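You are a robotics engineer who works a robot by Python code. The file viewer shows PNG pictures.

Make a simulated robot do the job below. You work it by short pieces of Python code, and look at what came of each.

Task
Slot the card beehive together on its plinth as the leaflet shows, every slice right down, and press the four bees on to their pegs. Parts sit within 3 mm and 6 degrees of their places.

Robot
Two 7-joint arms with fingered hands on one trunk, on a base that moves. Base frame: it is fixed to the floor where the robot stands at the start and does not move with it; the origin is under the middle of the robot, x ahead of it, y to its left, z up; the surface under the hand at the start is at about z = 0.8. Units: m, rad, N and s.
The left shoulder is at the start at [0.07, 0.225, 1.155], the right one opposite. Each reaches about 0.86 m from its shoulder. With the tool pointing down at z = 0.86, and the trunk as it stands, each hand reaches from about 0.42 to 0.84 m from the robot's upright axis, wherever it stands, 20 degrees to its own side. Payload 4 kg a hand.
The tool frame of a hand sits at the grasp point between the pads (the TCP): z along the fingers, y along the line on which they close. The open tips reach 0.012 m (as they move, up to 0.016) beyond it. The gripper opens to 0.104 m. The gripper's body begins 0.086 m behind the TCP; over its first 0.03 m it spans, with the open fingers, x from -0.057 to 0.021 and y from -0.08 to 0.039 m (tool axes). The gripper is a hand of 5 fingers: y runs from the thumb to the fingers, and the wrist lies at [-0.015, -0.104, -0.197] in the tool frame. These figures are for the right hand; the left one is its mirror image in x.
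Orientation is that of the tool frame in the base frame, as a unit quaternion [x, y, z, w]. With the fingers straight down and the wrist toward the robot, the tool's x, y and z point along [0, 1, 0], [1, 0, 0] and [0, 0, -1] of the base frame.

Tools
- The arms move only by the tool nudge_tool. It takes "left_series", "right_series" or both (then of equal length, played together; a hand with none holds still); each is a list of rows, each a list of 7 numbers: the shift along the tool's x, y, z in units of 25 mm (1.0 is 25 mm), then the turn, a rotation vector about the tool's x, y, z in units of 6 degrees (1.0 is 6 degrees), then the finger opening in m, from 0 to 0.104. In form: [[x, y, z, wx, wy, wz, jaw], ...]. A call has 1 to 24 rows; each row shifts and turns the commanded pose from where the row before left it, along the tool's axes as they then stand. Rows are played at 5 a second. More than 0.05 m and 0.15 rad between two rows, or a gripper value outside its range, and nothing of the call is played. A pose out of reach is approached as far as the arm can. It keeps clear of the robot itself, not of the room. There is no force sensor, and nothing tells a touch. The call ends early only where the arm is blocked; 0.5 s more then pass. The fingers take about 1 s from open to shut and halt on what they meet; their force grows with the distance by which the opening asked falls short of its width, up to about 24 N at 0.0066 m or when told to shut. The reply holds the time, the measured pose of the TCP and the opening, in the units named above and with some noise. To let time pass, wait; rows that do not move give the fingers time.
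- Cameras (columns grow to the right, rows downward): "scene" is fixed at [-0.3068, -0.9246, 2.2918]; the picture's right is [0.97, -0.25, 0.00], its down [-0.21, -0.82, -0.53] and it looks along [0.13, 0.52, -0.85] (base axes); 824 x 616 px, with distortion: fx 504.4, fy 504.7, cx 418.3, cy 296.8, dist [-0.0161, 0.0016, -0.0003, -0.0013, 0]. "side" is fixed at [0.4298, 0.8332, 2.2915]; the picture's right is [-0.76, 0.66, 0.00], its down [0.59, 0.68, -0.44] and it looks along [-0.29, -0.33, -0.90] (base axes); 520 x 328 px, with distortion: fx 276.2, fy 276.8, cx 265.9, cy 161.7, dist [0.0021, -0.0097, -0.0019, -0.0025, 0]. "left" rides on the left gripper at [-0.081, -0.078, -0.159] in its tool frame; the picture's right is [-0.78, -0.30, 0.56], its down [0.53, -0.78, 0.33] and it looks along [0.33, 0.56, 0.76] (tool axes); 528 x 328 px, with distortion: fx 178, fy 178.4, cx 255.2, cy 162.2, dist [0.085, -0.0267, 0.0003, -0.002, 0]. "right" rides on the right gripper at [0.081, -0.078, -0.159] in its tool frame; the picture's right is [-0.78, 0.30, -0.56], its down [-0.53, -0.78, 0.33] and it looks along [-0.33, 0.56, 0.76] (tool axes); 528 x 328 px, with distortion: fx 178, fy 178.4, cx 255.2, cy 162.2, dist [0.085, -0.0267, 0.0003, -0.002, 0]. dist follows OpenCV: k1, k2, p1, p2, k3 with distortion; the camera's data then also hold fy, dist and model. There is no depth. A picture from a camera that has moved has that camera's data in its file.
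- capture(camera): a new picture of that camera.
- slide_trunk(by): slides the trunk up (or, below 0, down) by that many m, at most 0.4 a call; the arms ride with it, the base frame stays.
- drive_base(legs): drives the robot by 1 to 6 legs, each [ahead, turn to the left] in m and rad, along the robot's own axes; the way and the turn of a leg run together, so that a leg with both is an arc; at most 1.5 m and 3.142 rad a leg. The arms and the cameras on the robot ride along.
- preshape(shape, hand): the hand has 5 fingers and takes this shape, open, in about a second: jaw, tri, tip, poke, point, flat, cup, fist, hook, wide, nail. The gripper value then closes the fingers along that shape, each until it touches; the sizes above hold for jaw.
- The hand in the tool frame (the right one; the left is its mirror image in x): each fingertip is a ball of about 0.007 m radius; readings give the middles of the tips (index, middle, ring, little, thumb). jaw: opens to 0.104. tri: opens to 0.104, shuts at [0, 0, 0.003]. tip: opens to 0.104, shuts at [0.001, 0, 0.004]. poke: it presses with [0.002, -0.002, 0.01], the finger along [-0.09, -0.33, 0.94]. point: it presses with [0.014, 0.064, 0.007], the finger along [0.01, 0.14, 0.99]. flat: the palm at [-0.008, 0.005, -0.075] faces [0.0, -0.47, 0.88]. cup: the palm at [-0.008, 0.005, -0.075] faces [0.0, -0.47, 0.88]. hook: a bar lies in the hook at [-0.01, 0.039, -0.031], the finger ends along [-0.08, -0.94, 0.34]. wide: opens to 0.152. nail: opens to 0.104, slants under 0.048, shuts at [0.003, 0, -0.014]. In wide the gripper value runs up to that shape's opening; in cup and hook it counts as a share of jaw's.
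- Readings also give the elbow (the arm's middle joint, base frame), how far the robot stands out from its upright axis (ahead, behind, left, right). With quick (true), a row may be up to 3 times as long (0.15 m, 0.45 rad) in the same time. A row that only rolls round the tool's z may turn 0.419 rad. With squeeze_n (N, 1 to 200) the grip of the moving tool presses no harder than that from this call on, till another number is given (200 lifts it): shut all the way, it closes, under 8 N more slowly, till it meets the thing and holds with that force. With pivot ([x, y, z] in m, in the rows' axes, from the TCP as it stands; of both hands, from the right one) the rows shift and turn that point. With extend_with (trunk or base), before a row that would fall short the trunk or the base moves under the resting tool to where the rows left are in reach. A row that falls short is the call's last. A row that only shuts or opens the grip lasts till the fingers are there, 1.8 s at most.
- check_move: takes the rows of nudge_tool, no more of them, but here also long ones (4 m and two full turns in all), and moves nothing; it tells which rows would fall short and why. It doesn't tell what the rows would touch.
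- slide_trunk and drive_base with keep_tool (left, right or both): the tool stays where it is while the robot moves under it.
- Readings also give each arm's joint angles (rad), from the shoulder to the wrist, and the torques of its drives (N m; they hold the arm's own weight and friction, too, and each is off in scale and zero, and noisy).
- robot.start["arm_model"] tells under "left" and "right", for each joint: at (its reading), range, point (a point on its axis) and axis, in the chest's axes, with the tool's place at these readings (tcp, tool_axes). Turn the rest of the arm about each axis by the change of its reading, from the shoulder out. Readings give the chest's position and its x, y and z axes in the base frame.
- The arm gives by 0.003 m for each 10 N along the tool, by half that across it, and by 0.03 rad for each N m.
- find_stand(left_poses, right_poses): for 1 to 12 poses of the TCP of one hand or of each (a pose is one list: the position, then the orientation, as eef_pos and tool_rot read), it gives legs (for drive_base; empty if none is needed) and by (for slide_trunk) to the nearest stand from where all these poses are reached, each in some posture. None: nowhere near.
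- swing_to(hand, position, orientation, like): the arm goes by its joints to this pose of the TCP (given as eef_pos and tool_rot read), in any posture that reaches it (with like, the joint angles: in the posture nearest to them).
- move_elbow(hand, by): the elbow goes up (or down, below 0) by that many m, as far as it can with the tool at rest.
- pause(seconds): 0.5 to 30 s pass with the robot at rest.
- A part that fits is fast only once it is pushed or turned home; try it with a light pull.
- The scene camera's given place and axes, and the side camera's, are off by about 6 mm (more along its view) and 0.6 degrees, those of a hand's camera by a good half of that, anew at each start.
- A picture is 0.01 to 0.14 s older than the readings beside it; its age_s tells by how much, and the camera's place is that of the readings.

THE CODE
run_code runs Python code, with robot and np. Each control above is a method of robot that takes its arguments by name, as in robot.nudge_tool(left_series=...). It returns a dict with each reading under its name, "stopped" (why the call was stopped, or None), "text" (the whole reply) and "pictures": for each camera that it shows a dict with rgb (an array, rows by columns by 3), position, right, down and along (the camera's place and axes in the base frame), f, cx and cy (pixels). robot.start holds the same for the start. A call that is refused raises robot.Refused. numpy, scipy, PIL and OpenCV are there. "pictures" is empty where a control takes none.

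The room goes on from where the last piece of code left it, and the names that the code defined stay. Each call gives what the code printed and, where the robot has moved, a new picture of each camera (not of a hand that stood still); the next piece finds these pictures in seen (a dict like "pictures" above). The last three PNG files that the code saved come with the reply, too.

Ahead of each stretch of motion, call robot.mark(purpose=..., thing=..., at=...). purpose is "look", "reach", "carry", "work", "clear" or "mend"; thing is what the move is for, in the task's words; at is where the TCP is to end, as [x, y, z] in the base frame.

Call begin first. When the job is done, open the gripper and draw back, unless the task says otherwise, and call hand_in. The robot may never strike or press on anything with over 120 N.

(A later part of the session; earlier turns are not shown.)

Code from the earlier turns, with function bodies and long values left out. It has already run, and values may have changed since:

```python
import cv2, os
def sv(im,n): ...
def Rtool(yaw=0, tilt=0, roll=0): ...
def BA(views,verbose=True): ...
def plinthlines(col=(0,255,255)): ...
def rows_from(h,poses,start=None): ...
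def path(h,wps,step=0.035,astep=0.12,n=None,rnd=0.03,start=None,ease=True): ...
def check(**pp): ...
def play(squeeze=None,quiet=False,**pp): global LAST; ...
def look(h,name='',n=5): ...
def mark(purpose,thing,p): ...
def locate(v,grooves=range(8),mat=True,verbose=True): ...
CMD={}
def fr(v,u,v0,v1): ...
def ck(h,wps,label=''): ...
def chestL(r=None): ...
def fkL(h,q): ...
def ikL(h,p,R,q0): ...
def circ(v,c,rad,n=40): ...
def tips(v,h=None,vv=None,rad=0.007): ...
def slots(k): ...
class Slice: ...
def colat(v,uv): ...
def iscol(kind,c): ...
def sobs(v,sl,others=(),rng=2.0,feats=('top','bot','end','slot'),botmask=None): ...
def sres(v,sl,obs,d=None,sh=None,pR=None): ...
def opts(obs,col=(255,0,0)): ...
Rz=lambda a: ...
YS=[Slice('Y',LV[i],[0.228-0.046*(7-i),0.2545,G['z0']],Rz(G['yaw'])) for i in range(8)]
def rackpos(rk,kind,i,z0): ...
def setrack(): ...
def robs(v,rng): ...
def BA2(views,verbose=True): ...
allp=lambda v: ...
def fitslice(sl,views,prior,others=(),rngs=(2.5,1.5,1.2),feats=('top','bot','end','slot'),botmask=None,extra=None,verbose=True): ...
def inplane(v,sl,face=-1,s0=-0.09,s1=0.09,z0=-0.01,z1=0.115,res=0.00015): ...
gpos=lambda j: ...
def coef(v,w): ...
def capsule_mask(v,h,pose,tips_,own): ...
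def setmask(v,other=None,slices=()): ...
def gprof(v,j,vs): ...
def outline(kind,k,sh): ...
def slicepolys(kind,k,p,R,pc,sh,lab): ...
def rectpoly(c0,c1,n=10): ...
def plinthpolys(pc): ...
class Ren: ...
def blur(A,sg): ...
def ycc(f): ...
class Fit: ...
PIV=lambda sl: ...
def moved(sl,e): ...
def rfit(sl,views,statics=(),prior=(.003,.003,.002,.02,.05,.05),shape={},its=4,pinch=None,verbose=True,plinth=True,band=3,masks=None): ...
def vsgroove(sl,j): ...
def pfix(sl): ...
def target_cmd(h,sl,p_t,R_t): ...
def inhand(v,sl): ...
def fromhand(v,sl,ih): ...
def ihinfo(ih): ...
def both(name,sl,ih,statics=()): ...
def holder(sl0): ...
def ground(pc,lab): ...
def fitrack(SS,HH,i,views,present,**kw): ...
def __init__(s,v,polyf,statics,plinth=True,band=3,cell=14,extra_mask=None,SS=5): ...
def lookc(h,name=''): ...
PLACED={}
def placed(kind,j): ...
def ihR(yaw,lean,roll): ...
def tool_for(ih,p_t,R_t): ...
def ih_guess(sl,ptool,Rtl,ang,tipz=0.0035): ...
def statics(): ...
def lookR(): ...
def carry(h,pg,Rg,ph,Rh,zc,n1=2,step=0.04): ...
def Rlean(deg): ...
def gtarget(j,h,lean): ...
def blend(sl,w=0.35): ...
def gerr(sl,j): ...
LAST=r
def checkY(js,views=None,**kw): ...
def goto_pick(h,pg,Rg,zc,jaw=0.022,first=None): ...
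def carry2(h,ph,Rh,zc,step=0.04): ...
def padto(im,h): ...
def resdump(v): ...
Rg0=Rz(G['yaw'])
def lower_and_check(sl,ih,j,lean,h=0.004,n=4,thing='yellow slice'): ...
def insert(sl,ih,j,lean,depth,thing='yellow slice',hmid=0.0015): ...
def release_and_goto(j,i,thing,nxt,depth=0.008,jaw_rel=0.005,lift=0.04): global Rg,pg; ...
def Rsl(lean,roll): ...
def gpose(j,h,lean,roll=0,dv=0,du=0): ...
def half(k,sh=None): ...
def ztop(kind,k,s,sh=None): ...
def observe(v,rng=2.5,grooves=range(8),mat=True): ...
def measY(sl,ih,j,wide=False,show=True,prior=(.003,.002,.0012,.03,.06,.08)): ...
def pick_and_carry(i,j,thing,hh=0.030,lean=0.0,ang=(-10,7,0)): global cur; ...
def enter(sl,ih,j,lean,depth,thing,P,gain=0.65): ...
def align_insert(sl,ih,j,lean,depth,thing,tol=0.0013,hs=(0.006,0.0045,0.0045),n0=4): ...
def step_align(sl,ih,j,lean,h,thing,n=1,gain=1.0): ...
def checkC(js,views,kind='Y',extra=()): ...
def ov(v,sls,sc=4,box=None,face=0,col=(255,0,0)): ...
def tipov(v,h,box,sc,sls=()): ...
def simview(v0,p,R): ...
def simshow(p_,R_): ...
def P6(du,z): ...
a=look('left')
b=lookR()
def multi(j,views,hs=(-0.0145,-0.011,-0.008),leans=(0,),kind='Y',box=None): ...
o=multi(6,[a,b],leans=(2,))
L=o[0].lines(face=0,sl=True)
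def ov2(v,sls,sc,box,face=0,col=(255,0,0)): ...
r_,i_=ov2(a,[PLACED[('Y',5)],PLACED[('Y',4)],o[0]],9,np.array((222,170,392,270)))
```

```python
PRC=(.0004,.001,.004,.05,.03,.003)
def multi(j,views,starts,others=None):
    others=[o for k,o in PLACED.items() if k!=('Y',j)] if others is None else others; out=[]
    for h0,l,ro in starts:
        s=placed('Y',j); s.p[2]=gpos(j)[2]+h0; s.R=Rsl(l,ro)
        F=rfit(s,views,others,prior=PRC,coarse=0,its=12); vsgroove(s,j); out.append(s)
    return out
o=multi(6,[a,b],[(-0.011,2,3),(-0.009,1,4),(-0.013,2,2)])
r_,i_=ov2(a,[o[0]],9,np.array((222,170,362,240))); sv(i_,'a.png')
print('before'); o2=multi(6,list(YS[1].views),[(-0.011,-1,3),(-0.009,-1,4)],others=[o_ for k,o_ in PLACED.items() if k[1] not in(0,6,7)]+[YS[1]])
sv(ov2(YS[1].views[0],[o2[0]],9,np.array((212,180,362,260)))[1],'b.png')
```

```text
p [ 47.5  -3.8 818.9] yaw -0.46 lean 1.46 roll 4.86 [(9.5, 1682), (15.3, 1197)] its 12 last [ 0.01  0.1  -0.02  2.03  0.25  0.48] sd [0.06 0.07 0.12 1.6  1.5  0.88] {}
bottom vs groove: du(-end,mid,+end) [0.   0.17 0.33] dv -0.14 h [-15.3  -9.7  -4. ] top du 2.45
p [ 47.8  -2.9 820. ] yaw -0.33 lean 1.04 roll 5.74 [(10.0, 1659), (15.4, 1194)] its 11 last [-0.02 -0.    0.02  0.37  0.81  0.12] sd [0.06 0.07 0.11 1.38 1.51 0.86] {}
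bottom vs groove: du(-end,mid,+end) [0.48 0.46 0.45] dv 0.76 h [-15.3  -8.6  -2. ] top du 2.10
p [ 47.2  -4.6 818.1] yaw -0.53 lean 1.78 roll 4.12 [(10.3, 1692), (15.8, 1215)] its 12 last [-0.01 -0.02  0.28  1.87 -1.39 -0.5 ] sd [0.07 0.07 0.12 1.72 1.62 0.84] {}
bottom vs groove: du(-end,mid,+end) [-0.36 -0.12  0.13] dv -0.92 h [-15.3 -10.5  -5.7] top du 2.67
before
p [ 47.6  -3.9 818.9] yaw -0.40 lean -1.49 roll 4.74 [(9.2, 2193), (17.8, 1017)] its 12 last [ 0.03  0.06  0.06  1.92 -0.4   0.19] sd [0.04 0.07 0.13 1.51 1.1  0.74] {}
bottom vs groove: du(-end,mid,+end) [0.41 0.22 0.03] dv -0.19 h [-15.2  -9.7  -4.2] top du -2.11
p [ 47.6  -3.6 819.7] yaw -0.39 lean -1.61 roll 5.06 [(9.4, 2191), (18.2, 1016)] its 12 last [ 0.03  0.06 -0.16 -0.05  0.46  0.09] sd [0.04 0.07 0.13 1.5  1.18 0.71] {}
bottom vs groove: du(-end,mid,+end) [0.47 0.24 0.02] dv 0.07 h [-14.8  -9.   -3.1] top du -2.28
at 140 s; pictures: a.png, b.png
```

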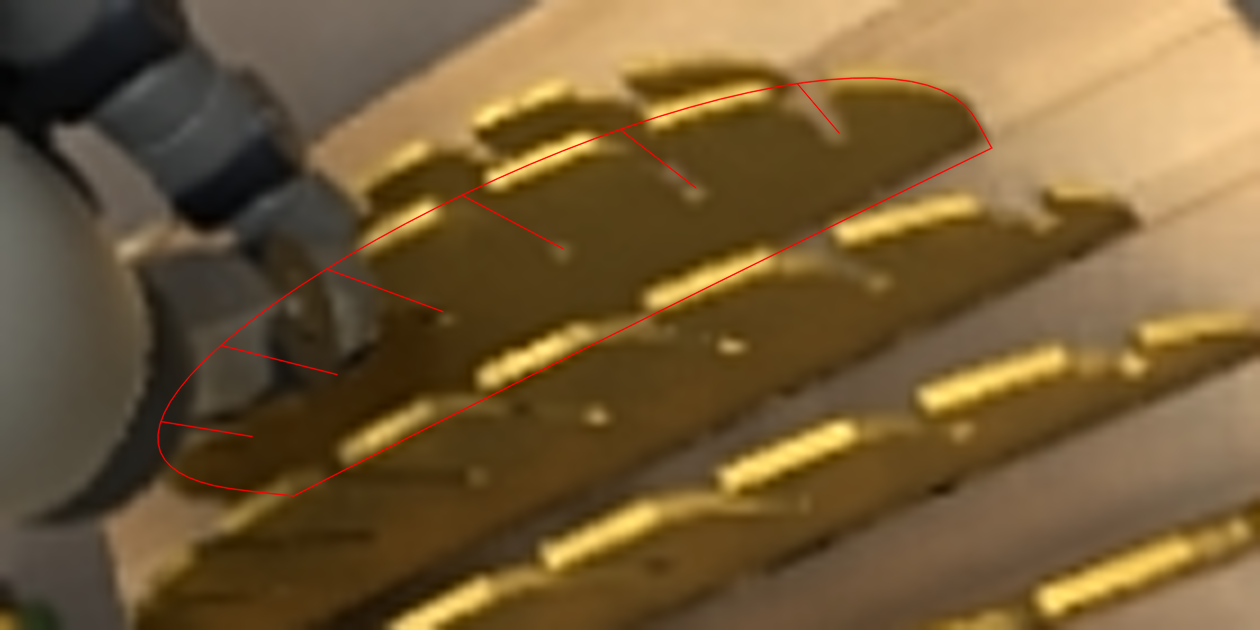

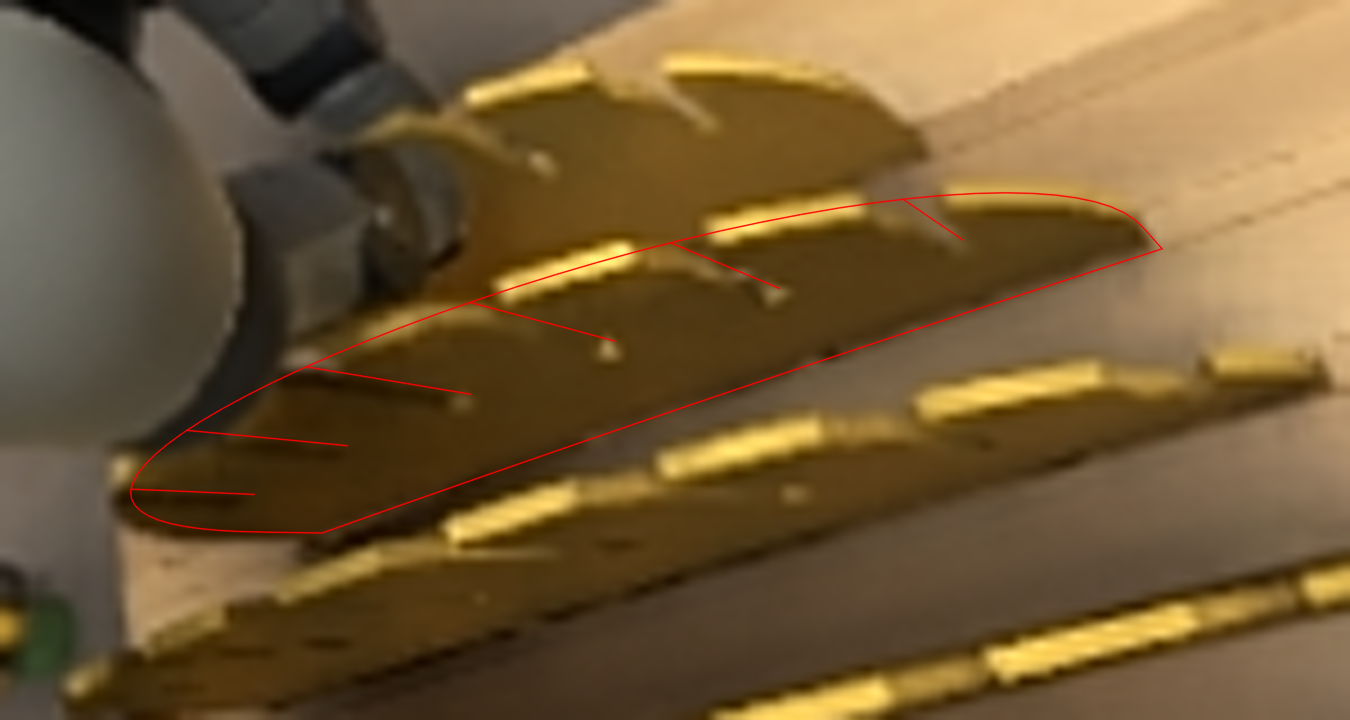

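```python
s=placed('Y',6); s.R=Rsl(0.5,6.2); s.p=gpos(6)+Rg0@np.array([0,0.0012,-0.008])
ys=np.array([0.0575,0.058,0.0585]); Q=s.X(('top',0),ys); tng=Q[2]-Q[0]; tng[0]=0; tng/=np.linalg.norm(tng); nrm=np.array([0,-tng[2],tng[1]]); print(Q[1]-gpos(6),nrm)
Rp=Rtool(0,5); tip=np.array([-0.001,-0.002,0.004])
c0=Q[1]+0.0057*nrm-Rp@tip; print(c0)
p,R,_=CMD['left']; dd=np.array([0,-0.85,-0.5])
pl=path('left',[(p+[0,0.004,0.006],Rp,0),(np.array([c0[0],0.035,0.925]),Rp,0),(c0+[0,0.007,0.014],Rp,0),(c0-0.004*dd,Rp,0)],step=0.025,rnd=0.008)
pl+=[(c0,Rp,0),(c0+0.003*dd,Rp,0),(c0+0.003*dd+0.004*tng,Rp,0),(c0+0.004*tng+0.006*nrm,Rp,0)]
mark('mend','third-size yellow slice',pl[-1][0]); r=play(left=pl); print(np.array(r['left_fingertips'])[[0,4]])
b0=b
a=look('left'); b=lookR()
for v in(a,b): setmask(v,slices=statics()); locate(v)
o=multi(6,[a,b],[(-0.0145,0,0),(-0.008,0,6)])
box=(200,60,272,165)
sv(np.hstack([ov(v,[],9,box=box)[0] for v in(b0,b)]),'a.png'); sv(ov2(a,[o[0]],8,np.array((222,120,402,240)))[1],'b.png')
```

```text
[ 0.0007 -0.0047  0.0821] [ 0.     -0.0568  0.9984]
[ 0.0504 -0.0077  0.9202]
t 142.4 stopped None
left [ 0.0494 -0.0036  0.9252] yaw -0.03 tilt 5.02 roll -0.16 gap 0.0001 q [ 1.41  0.18 -1.43  1.49 -2.27  1.51 -1.86] tq [17.45, -0.72, 6.7, 2.77, -0.78, -0.4, -0.06]
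   err mm [-1.   0.4 -1.3] deg [-0.16  0.02 -0.01]
[[-0.0014  0.0034  0.0042]
 [ 0.0011 -0.0058  0.0038]]
locate  left 47 rms 0.31 [ 0.62 -0.3   0.17 -0.13  0.03 -0.32]
locate  right 50 rms 0.38 [ 0.43  0.   -0.02  0.64  0.46 -0.01]
p [ 47.8  -3.4 815.7] yaw -0.33 lean -0.01 roll 1.73 [(22.5, 1522), (17.2, 1147)] its 12 last [-0.07 -0.25  0.11  1.87  1.09  0.75] sd [0.07 0.11 0.16 1.92 1.55 0.98] {}
bottom vs groove: du(-end,mid,+end) [0.57 0.44 0.3 ] dv 0.29 h [-14.9 -12.9 -10.9] top du 0.43
p [ 47.9  -2.8 820.4] yaw -0.52 lean -0.78 roll 6.04 [(11.6, 1575), (17.0, 1157)] its 5 last [ 0.01  0.01 -0.   -0.59 -0.77 -0.35] sd [0.05 0.06 0.11 1.26 1.35 0.77] {}
bottom vs groove: du(-end,mid,+end) [0.58 0.57 0.56] dv 0.92 h [-15.2  -8.2  -1.2] top du -0.66
at 144 s; pictures: scene, left, side, a.png, b.png
```

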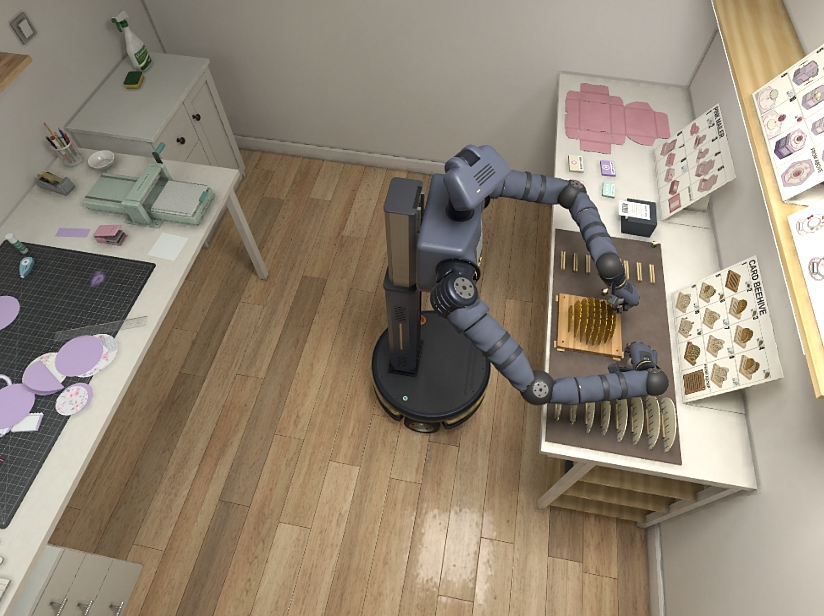

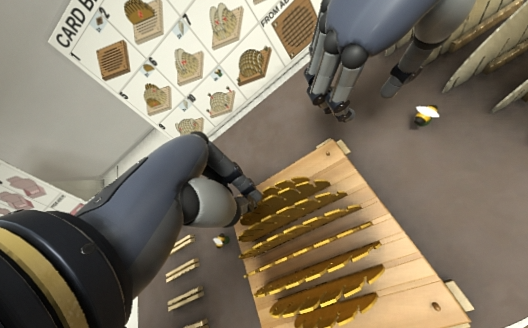

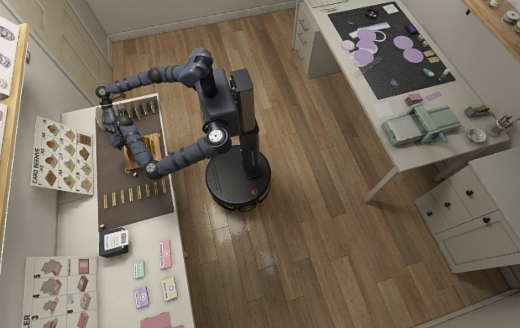

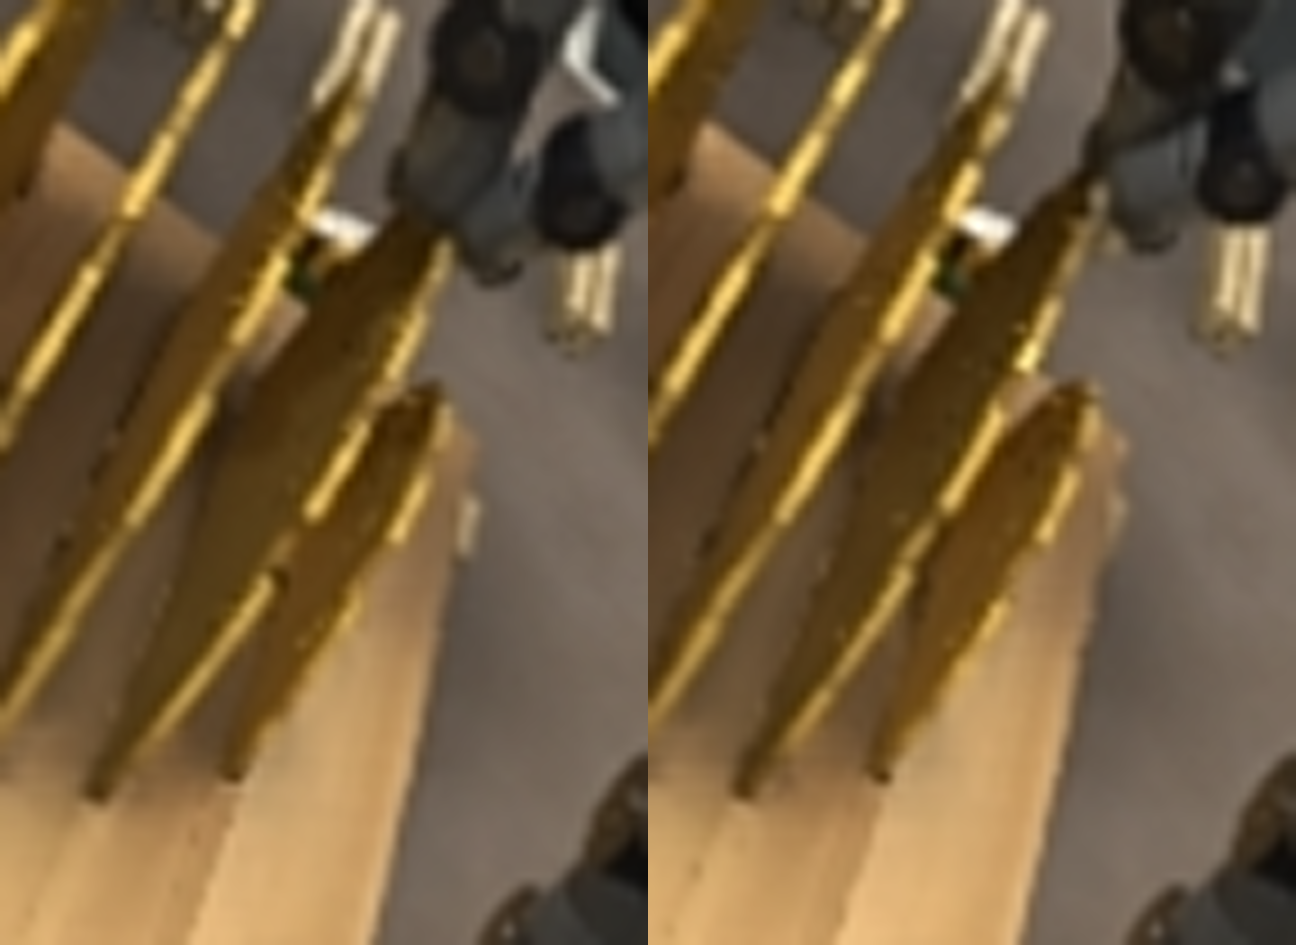

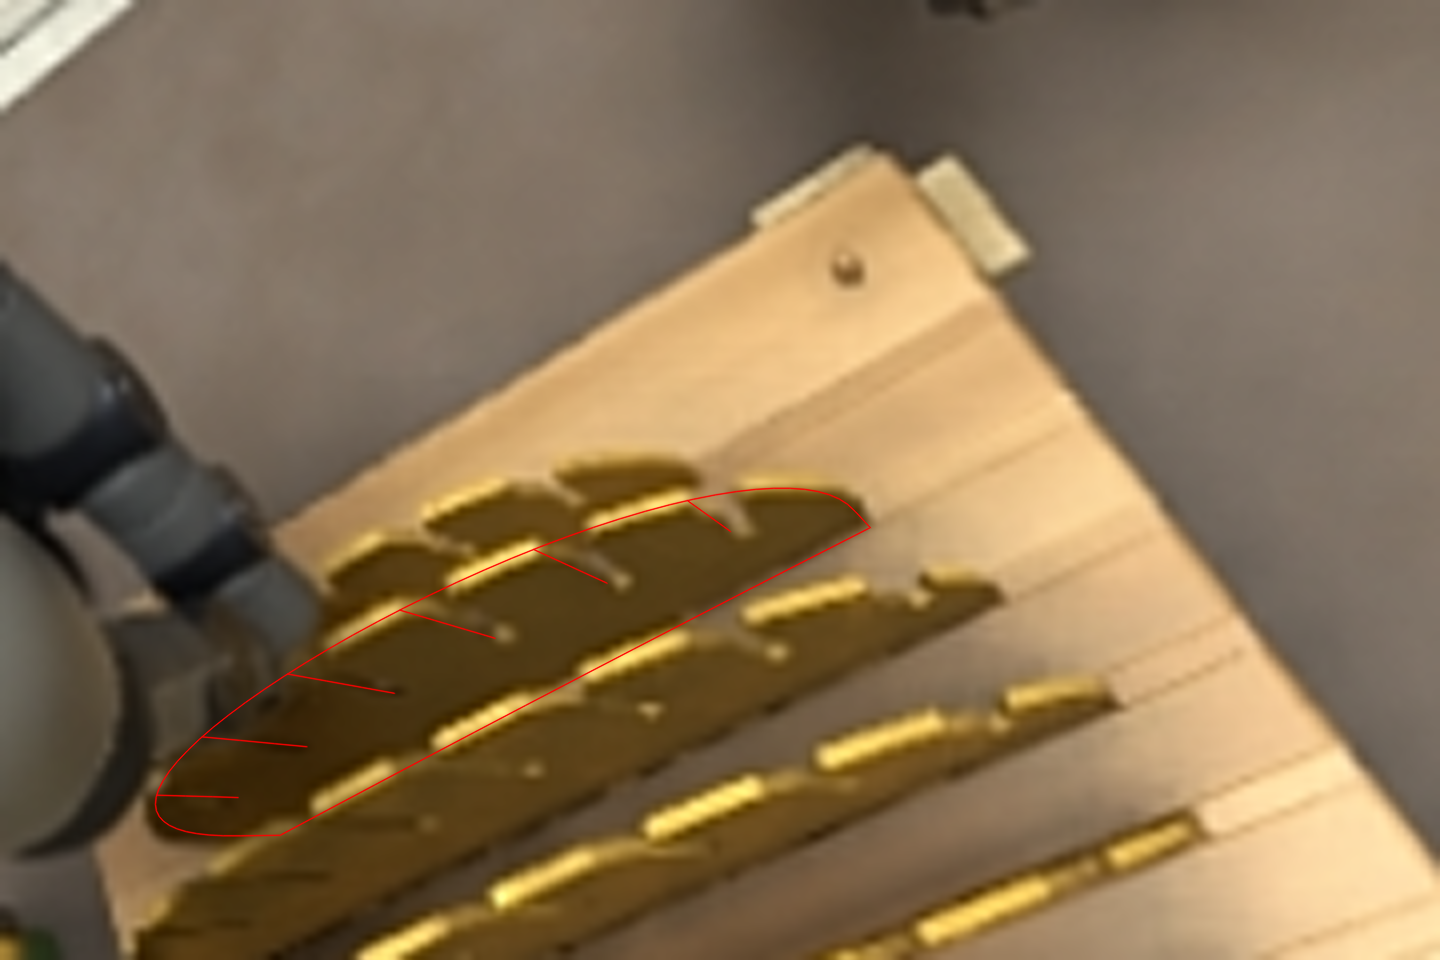

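```python
s=o[1]; s.R=Rsl(0,6.1)
ys=np.array([0.0575,0.058,0.0585]); Q=s.p+np.c_[0*ys,ys,ztop('Y',2,ys)]@s.R.T; tng=Q[2]-Q[0]; tng[0]=0; tng/=np.linalg.norm(tng); nrm=np.array([0,-tng[2],tng[1]]); print(Q[1]-gpos(6),nrm,tng)
Rp=Rtool(0,6); tip=np.array([0,-0.0012,0.004])
c0=Q[1]+0.0058*nrm-Rp@tip; print(c0)
p,R,_=CMD['left']; dd=np.array([0,-0.9,-0.43])
pl=path('left',[(np.array([c0[0],0.032,0.925]),Rp,0),(c0+[0,0.006,0.016],Rp,0),(c0-0.004*dd,Rp,0)],step=0.025,rnd=0.008)
pl+=[(c0,Rp,0),(c0+0.003*dd,Rp,0),(c0+0.003*dd+0.004*tng,Rp,0),(c0+0.004*tng+0.006*nrm,Rp,0)]
out=s.p+np.c_[np.zeros(200),np.linspace(-.066,.066,200),ztop('Y',2,np.linspace(-.066,.066,200))]@s.R.T
for q in pl: c=q[0]+q[1]@tip; print(np.round((c-gpos(6))*1e3,1), 'dist %.1f'%(np.linalg.norm((out-c)[:,1:],axis=1).min()*1e3))
```

```text
[0.001  0.0525 0.0546] [0.     0.831  0.5562] [ 0.      0.5562 -0.831 ]
[0.0499 0.0537 0.8903]
[ 1.3 15.3 93.3] dist 12.8
[ 1.  33.8 91.8] dist 16.9
[ 1.  49.8 83. ] dist 17.6
[ 1.  61.8 71. ] dist 17.2
[ 1.  61.  59.6] dist 9.8
[ 1.  57.4 57.8] dist 5.8
[ 1.  54.7 56.6] dist 2.9
[ 1.  56.9 53.2] dist 3.0
[ 1.  64.6 57.9] dist 11.9
at 144 s; pictures: none, as the robot has not moved
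```

```python
pl=[(q[0]+[-0.0005,0,0],q[1],q[2]) for q in pl]
mark('mend','third-size yellow slice',pl[-1][0]); r=play(left=pl); print(np.array(r['left_fingertips'])[[0,4]])
b0=b
a=look('left'); b=lookR()
for v in(a,b): setmask(v,slices=statics()); locate(v)
o=multi(6,[a,b],[(-0.0145,0,0),(-0.008,0,6)])
box=(200,60,272,165)
sv(np.hstack([ov(v,[],9,box=box)[0] for v in(b0,b)]),'a.png'); sv(ov2(a,[o[0]],8,np.array((222,90,402,220)))[1],'b.png')
```

```text
t 146.1 stopped None
left [0.0504 0.0604 0.8912] yaw 0.15 tilt 6.11 roll 0.28 gap 0.0001 q [ 1.36  0.36 -1.46  1.61 -2.28  1.44 -1.89] tq [16.47, 0.88, 6.46, 2.62, -0.64, -0.36, -0.03]
   err mm [ 1.  -0.5  0.9] deg [0.28 0.11 0.12]
[[-0.0035 -0.0013  0.0031]
 [ 0.0056 -0.0034  0.0031]]
locate  left 57 rms 0.32 [-0.23 -0.07  0.14 -0.09  1.   -0.58]
locate  right 50 rms 0.36 [ 0.44 -0.   -0.04  0.59  0.45  0.  ]
p [ 48.2  -3.6 816.2] yaw -0.62 lean -1.07 roll 0.68 [(28.2, 3185), (15.2, 1074)] its 12 last [ 0.02 -0.02  0.03 -0.47 -0.32 -0.72] sd [0.05 0.05 0.11 1.43 1.28 0.76] {}
bottom vs groove: du(-end,mid,+end) [0.67 0.86 1.05] dv 0.05 h [-13.2 -12.4 -11.6] top du -0.84
p [ 47.7  -2.9 821.2] yaw -0.60 lean -1.45 roll 6.16 [(12.3, 3422), (12.9, 1098)] its 9 last [ 0.02  0.   -0.02  0.3  -0.28 -0.27] sd [0.04 0.03 0.07 0.86 0.91 0.43] {}
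bottom vs groove: du(-end,mid,+end) [0.35 0.34 0.34] dv 0.75 h [-14.6  -7.5  -0.3] top du -1.96
at 151 s; pictures: scene, left, side, a.png, b.png
```

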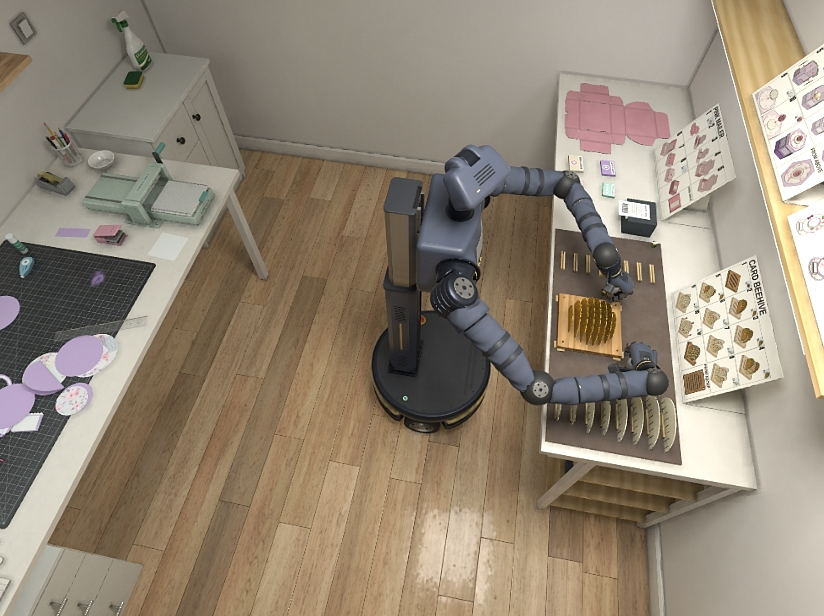

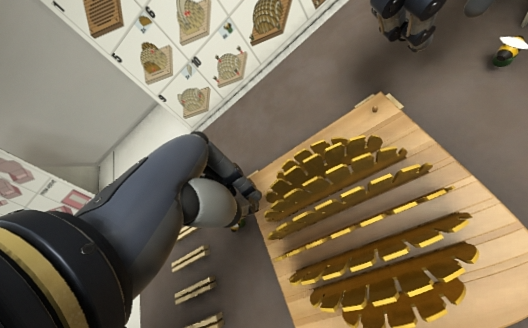

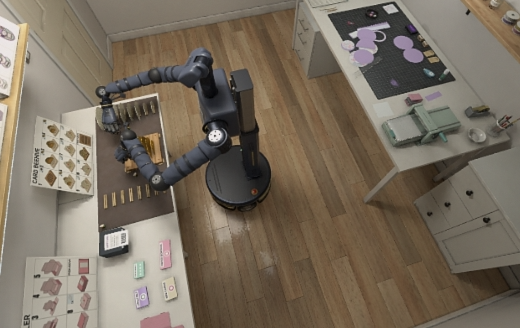

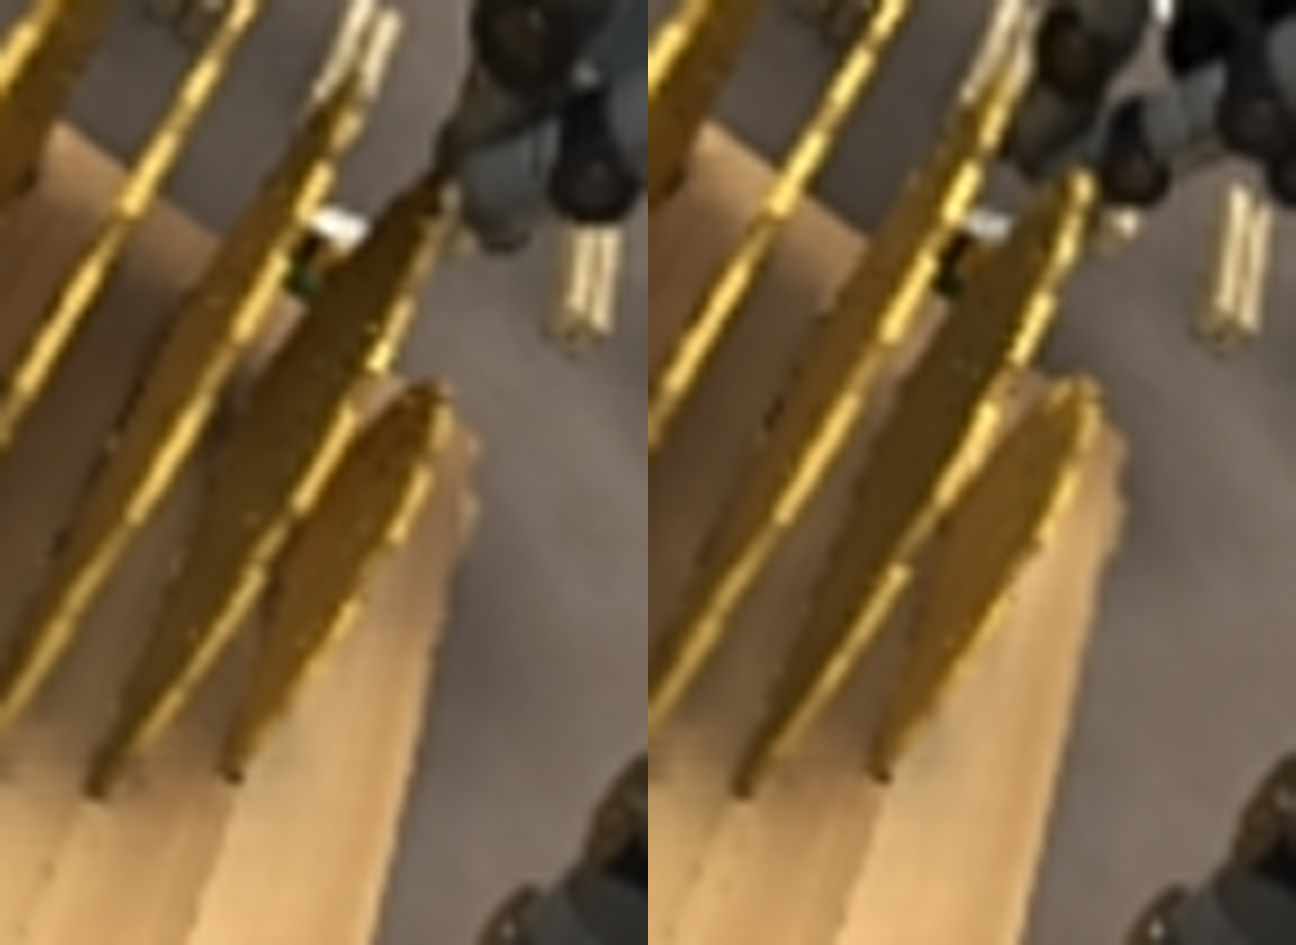

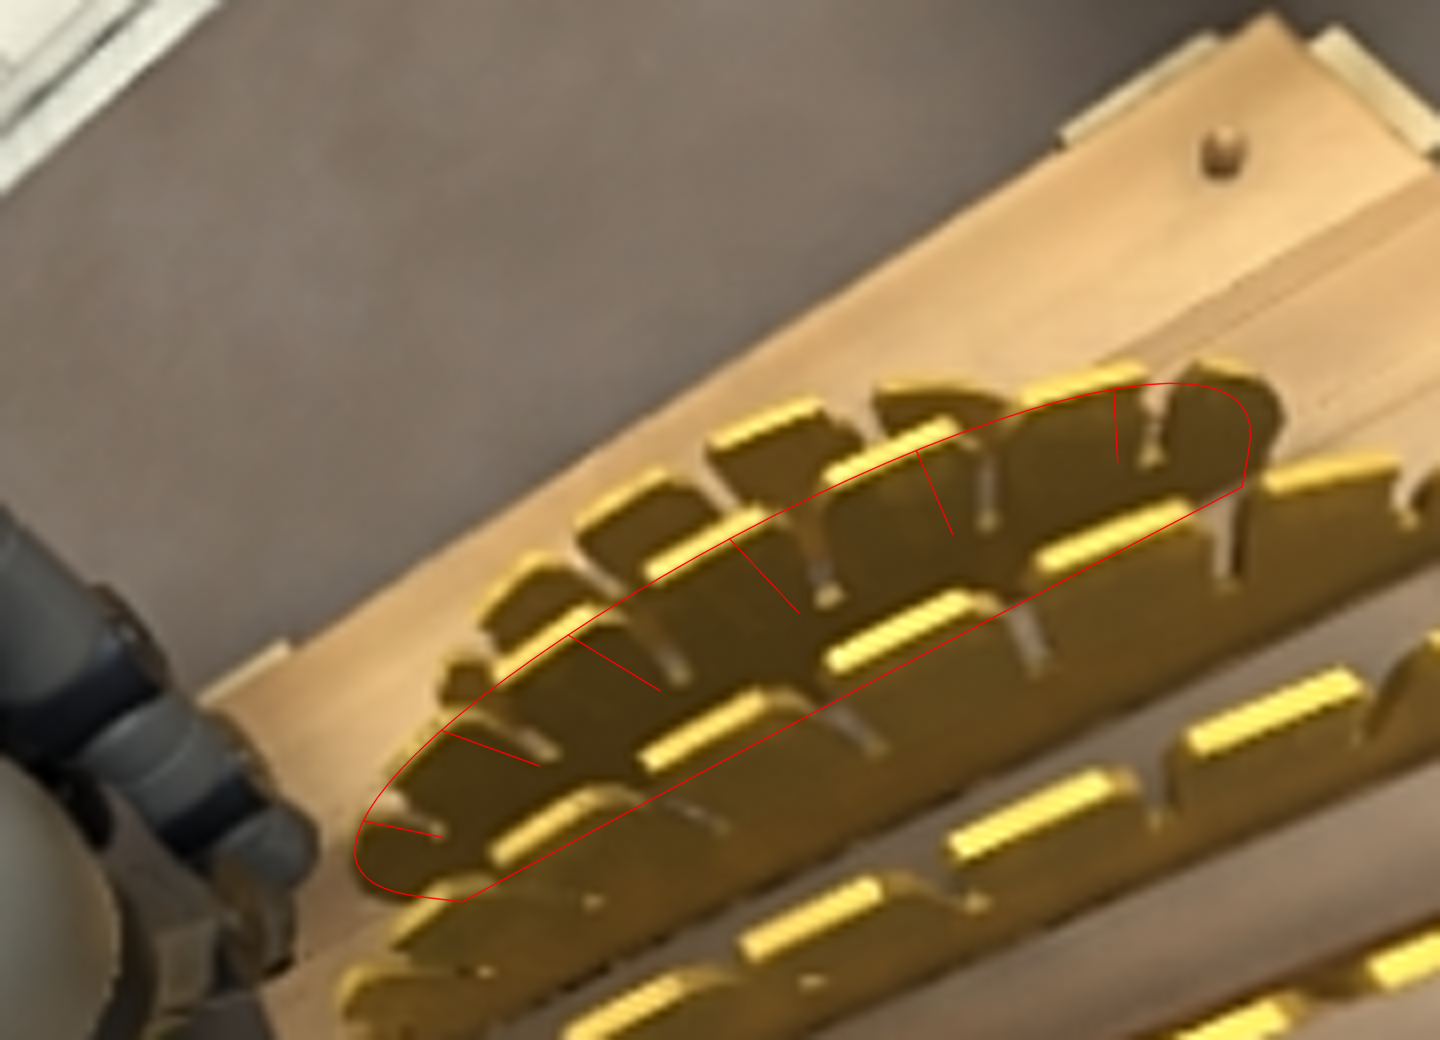

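```python
s=o[1]; PLACED[('Y',6)]=s
crown=s.p+s.R@np.array([0,0,float(ztop('Y',2,0))]); print(crown-gpos(6))
g=gpos(6); Rp=Rtool(7.5,-3,3)
print('tool z in table',Rp[:,2])
tip=np.array([-0.0005,-0.0005,0.0033])
def PT(du,dz,dv=0): return np.array([g[0]+du,crown[1]+dv-dz*np.sin(np.radians(6)),crown[2]+dz])-Rp@tip
p,R,_=CMD['left']
pl=path('left',[(p+[0,0.0,0.022],R,0.006),(np.array([g[0],0.03,0.932]),Rp,0.008),(PT(-0.0013,0.014),Rp,0.005)],step=0.025,rnd=0.01)
pl+=[(PT(-0.0013,0.005),Rp,0.005),(PT(0.0005,0.002),Rp,0.005),(PT(0.0022,-0.001),Rp,0.005),(PT(0.0022,-0.006),Rp,0.005)]
for q in pl: c=q[0]+q[1]@tip; print(np.round((c-gpos(6))*1e3,1),round(q[2],4))
```

```text
[-0.002  -0.0089  0.0823]
tool z in table [ 0.045   0.0587 -0.9973]
[ 1.2 63.6 74.6] 0.0045
[ 0.7 53.6 87.1] 0.0067
[ 0.  39.3 96.1] 0.0076
[-0.6 21.6 99. ] 0.0072
[-1.   1.4 97.3] 0.0058
[ -1.3 -10.4  96.3] 0.005
[-1.3 -9.5 87.3] 0.005
[ 0.5 -9.1 84.3] 0.005
[ 2.2 -8.8 81.3] 0.005
[ 2.2 -8.3 76.3] 0.005
at 151 s; pictures: none, as the robot has not moved
```

```python
mark('mend','third-size yellow slice',pl[-1][0]); r=play(left=pl); print(np.array(r['left_fingertips'])[[0,4]])
a=look('left'); b=lookR()
for v in(a,b): setmask(v,slices=statics()); locate(v)
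o=multi(6,[a,b],[(-0.008,1,6)])
sv(tipov(b,'left',np.array((220,40,290,110)),12,[PLACED[('Y',5)],o[0]]),'a.png')
sv(tipov(a,'left',np.array((215,165,285,240)),12,[PLACED[('Y',5)],o[0]]),'b.png')
```

```text
t 153.9 stopped None
left [ 0.0495 -0.0111  0.9087] yaw 7.89 tilt -2.94 roll 2.95 gap 0.0042 q [ 1.4   0.1  -1.52  1.5  -2.44  1.6  -1.65] tq [16.72, -0.66, 6.69, 2.27, -1.02, -0.33, 0.01]
   err mm [-0.3  0.5  0.4] deg [-0.05  0.05  0.39]
[[-0.0008  0.0106  0.0039]
 [-0.0002 -0.011   0.003 ]]
locate  left 25 rms 0.32 [ 0.52 -0.12  0.03 -0.2   0.28  0.22]
locate  right 47 rms 0.41 [ 0.47 -0.   -0.03  0.52  0.45 -0.05]
p [ 48.3  -2.7 819.3] yaw -0.78 lean 1.37 roll 5.26 [(20.2, 1698), (16.5, 1087)] its 12 last [ 0.13  0.01 -0.09 -0.72 -1.44 -1.67] sd [0.07 0.06 0.11 1.66 1.56 1.03] {}
bottom vs groove: du(-end,mid,+end) [0.44 0.97 1.5 ] dv 0.94 h [-15.4  -9.3  -3.2] top du 3.07
at 154 s; pictures: scene, left, side, a.png, b.png
```

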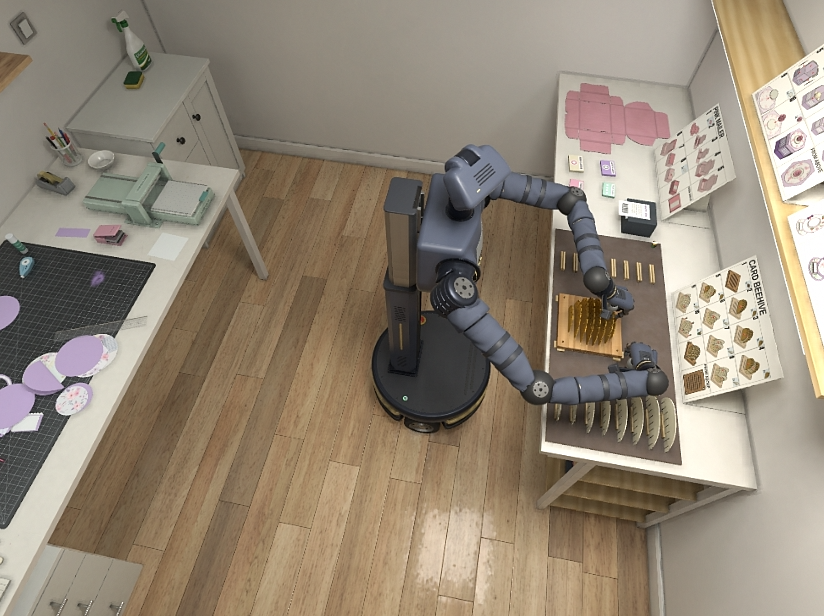

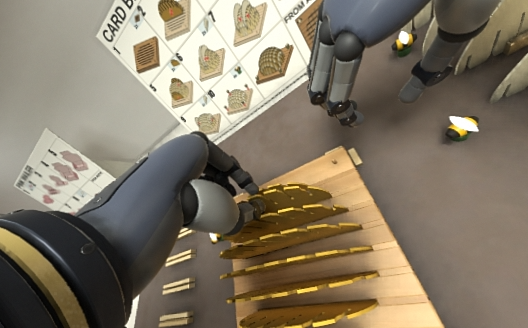

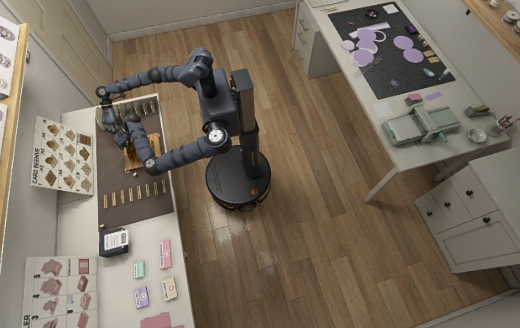

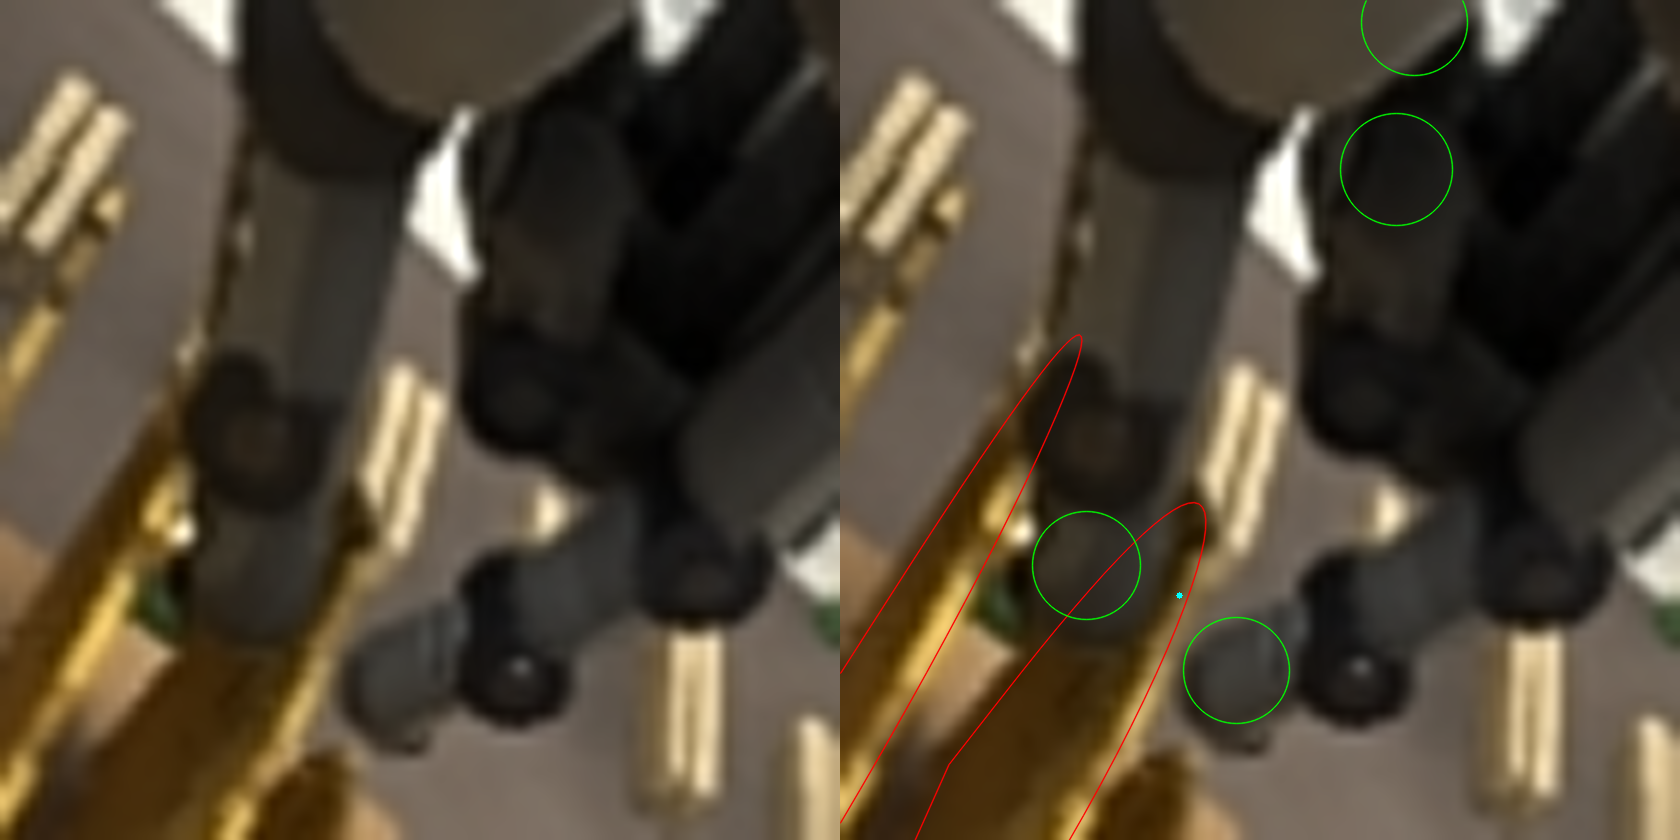

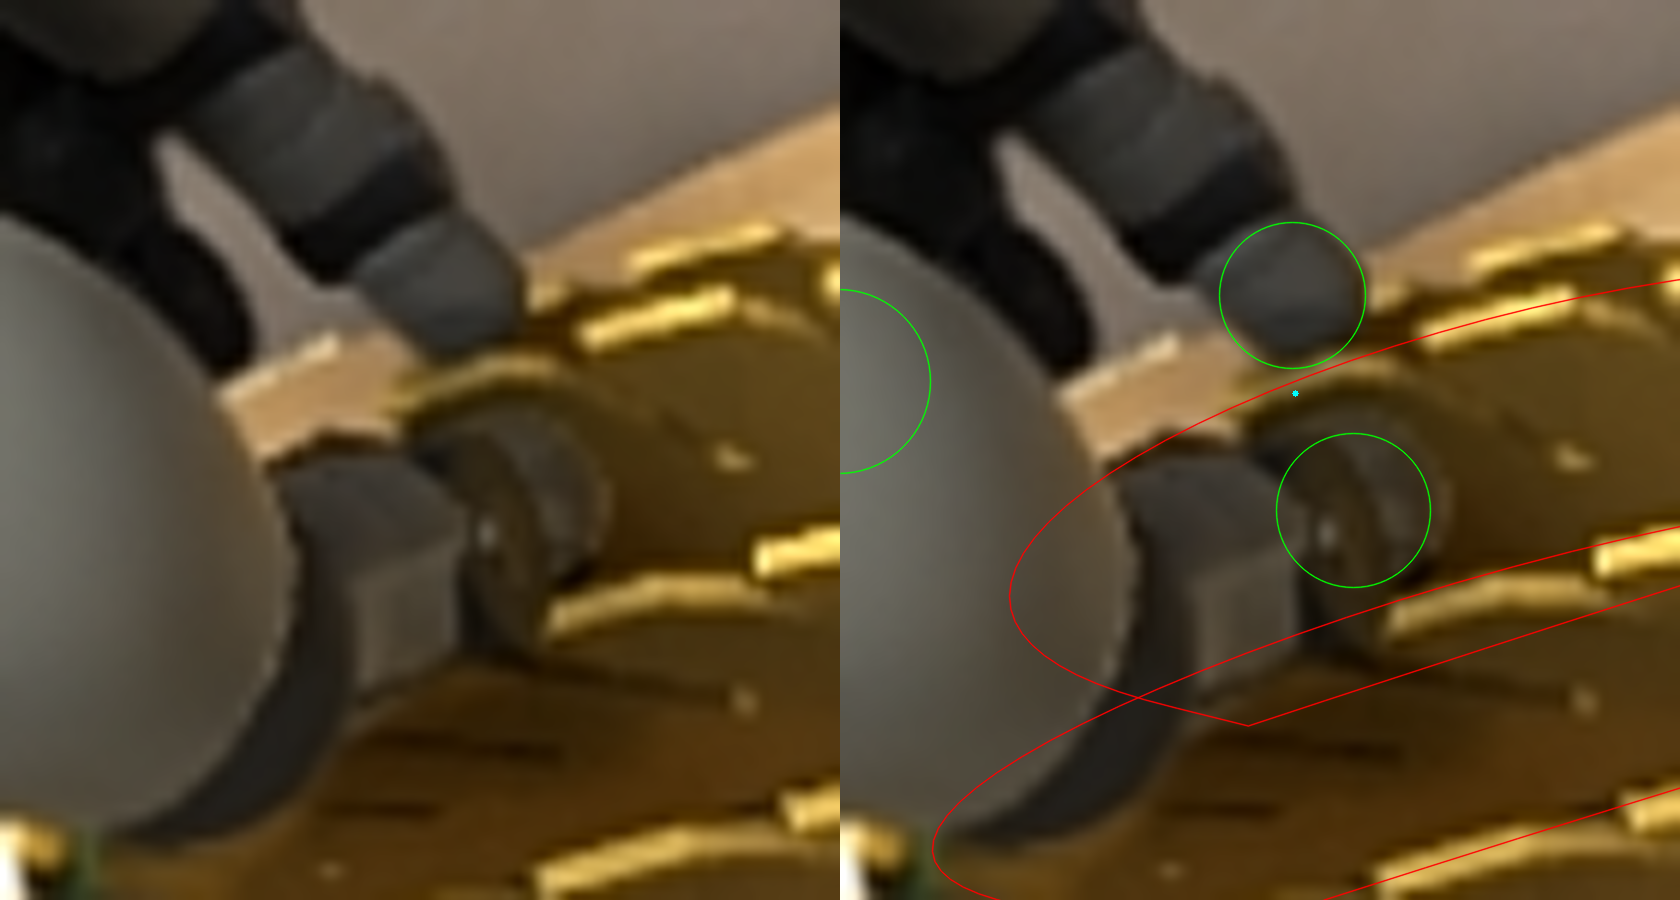

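```python
p,R,_=CMD['left']
play(left=[(p,R,0.0)],quiet=True); print(np.array(LAST['left_fingertips'])[[0,4]])
s=placed('Y',6); s.R=Rsl(1.6,6.16); s.p=gpos(6)+Rg0@np.array([0.0,0.00075,-0.0075])
def rel(s,pt,Rt_):
    Rn=Rt_@s.R.T@R; return (pt+Rt_@s.R.T@(p-s.p),Rn,0.0)
seq=[(3.9,-0.0040,0.0001),(1.9,-0.0014,-0.0006),(1.9,-0.0016,-0.0011),(1.2,-0.0048,-0.0009),(0.3,-0.0068,-0.0004)]
pl=[rel(s,gpos(6)+Rg0@np.array([0,dv,h]),Rsl(1.8,ro)) for ro,h,dv in seq]
for q in pl: print(np.round(q[0],4))
mark('mend','third-size yellow slice',pl[-1][0]); r=play(left=pl); print(np.array(r['left_fingertips'])[[0,4]])
a=look('left'); b=lookR()
for v in(a,b): setmask(v,slices=statics()); locate(v)
o=multi(6,[a,b],[(-0.007,1.8,0.3),(-0.004,1.8,3)])
sv(ov2(a,[o[0]],8,np.array((222,150,372,250)))[1],'b.png'); sv(ov2(b,[o[0]],8,np.array((190,50,280,170)))[1],'a.png')
```

```text
[[-0.002   0.0027  0.0034]
 [-0.0001 -0.0087  0.0025]]
[ 0.0501 -0.0088  0.912 ]
[ 0.0502 -0.0065  0.9148]
[ 0.0502 -0.007   0.9146]
[ 0.0502 -0.0057  0.9114]
[ 0.0502 -0.0038  0.9094]
t 156.4 stopped None
left [ 0.0499 -0.003   0.9089] yaw 8.27 tilt -1.94 roll -2.76 gap 0.0 q [ 1.37  0.18 -1.49  1.58 -2.44  1.54 -1.61] tq [16.72, 0.1, 7.09, 3.16, -1.0, -0.41, 0.02]
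   err mm [-0.3  0.9 -0.5] deg [0.01 0.04 0.34]
[[-0.002   0.0027  0.0034]
 [-0.0001 -0.0087  0.0025]]
locate  left 42 rms 0.30 [ 0.74 -0.45  0.54 -0.21 -0.36 -0.37]
locate  right 50 rms 0.37 [ 0.45  0.   -0.04  0.65  0.46 -0.01]
p [ 48.3  -3.9 820.6] yaw -0.80 lean 0.73 roll -0.01 [(14.1, 1687), (13.5, 1040)] its 12 last [-0.02 -0.04 -0.12 -2.01  1.38  0.03] sd [0.05 0.05 0.12 1.32 1.34 0.83] {}
bottom vs groove: du(-end,mid,+end) [0.53 0.95 1.36] dv -0.21 h [-8. -8. -8.] top du 2.10
p [ 48.7  -2.  822.3] yaw -0.68 lean 0.21 roll 1.91 [(14.6, 1660), (13.8, 1028)] its 12 last [ 0.04  0.03  0.   -0.96  0.27 -0.5 ] sd [0.05 0.06 0.11 1.35 1.23 0.81] {}
bottom vs groove: du(-end,mid,+end) [1.05 1.33 1.61] dv 1.67 h [-8.6 -6.4 -4.2] top du 1.64
at 156 s; pictures: scene, left, side, b.png, a.png
```

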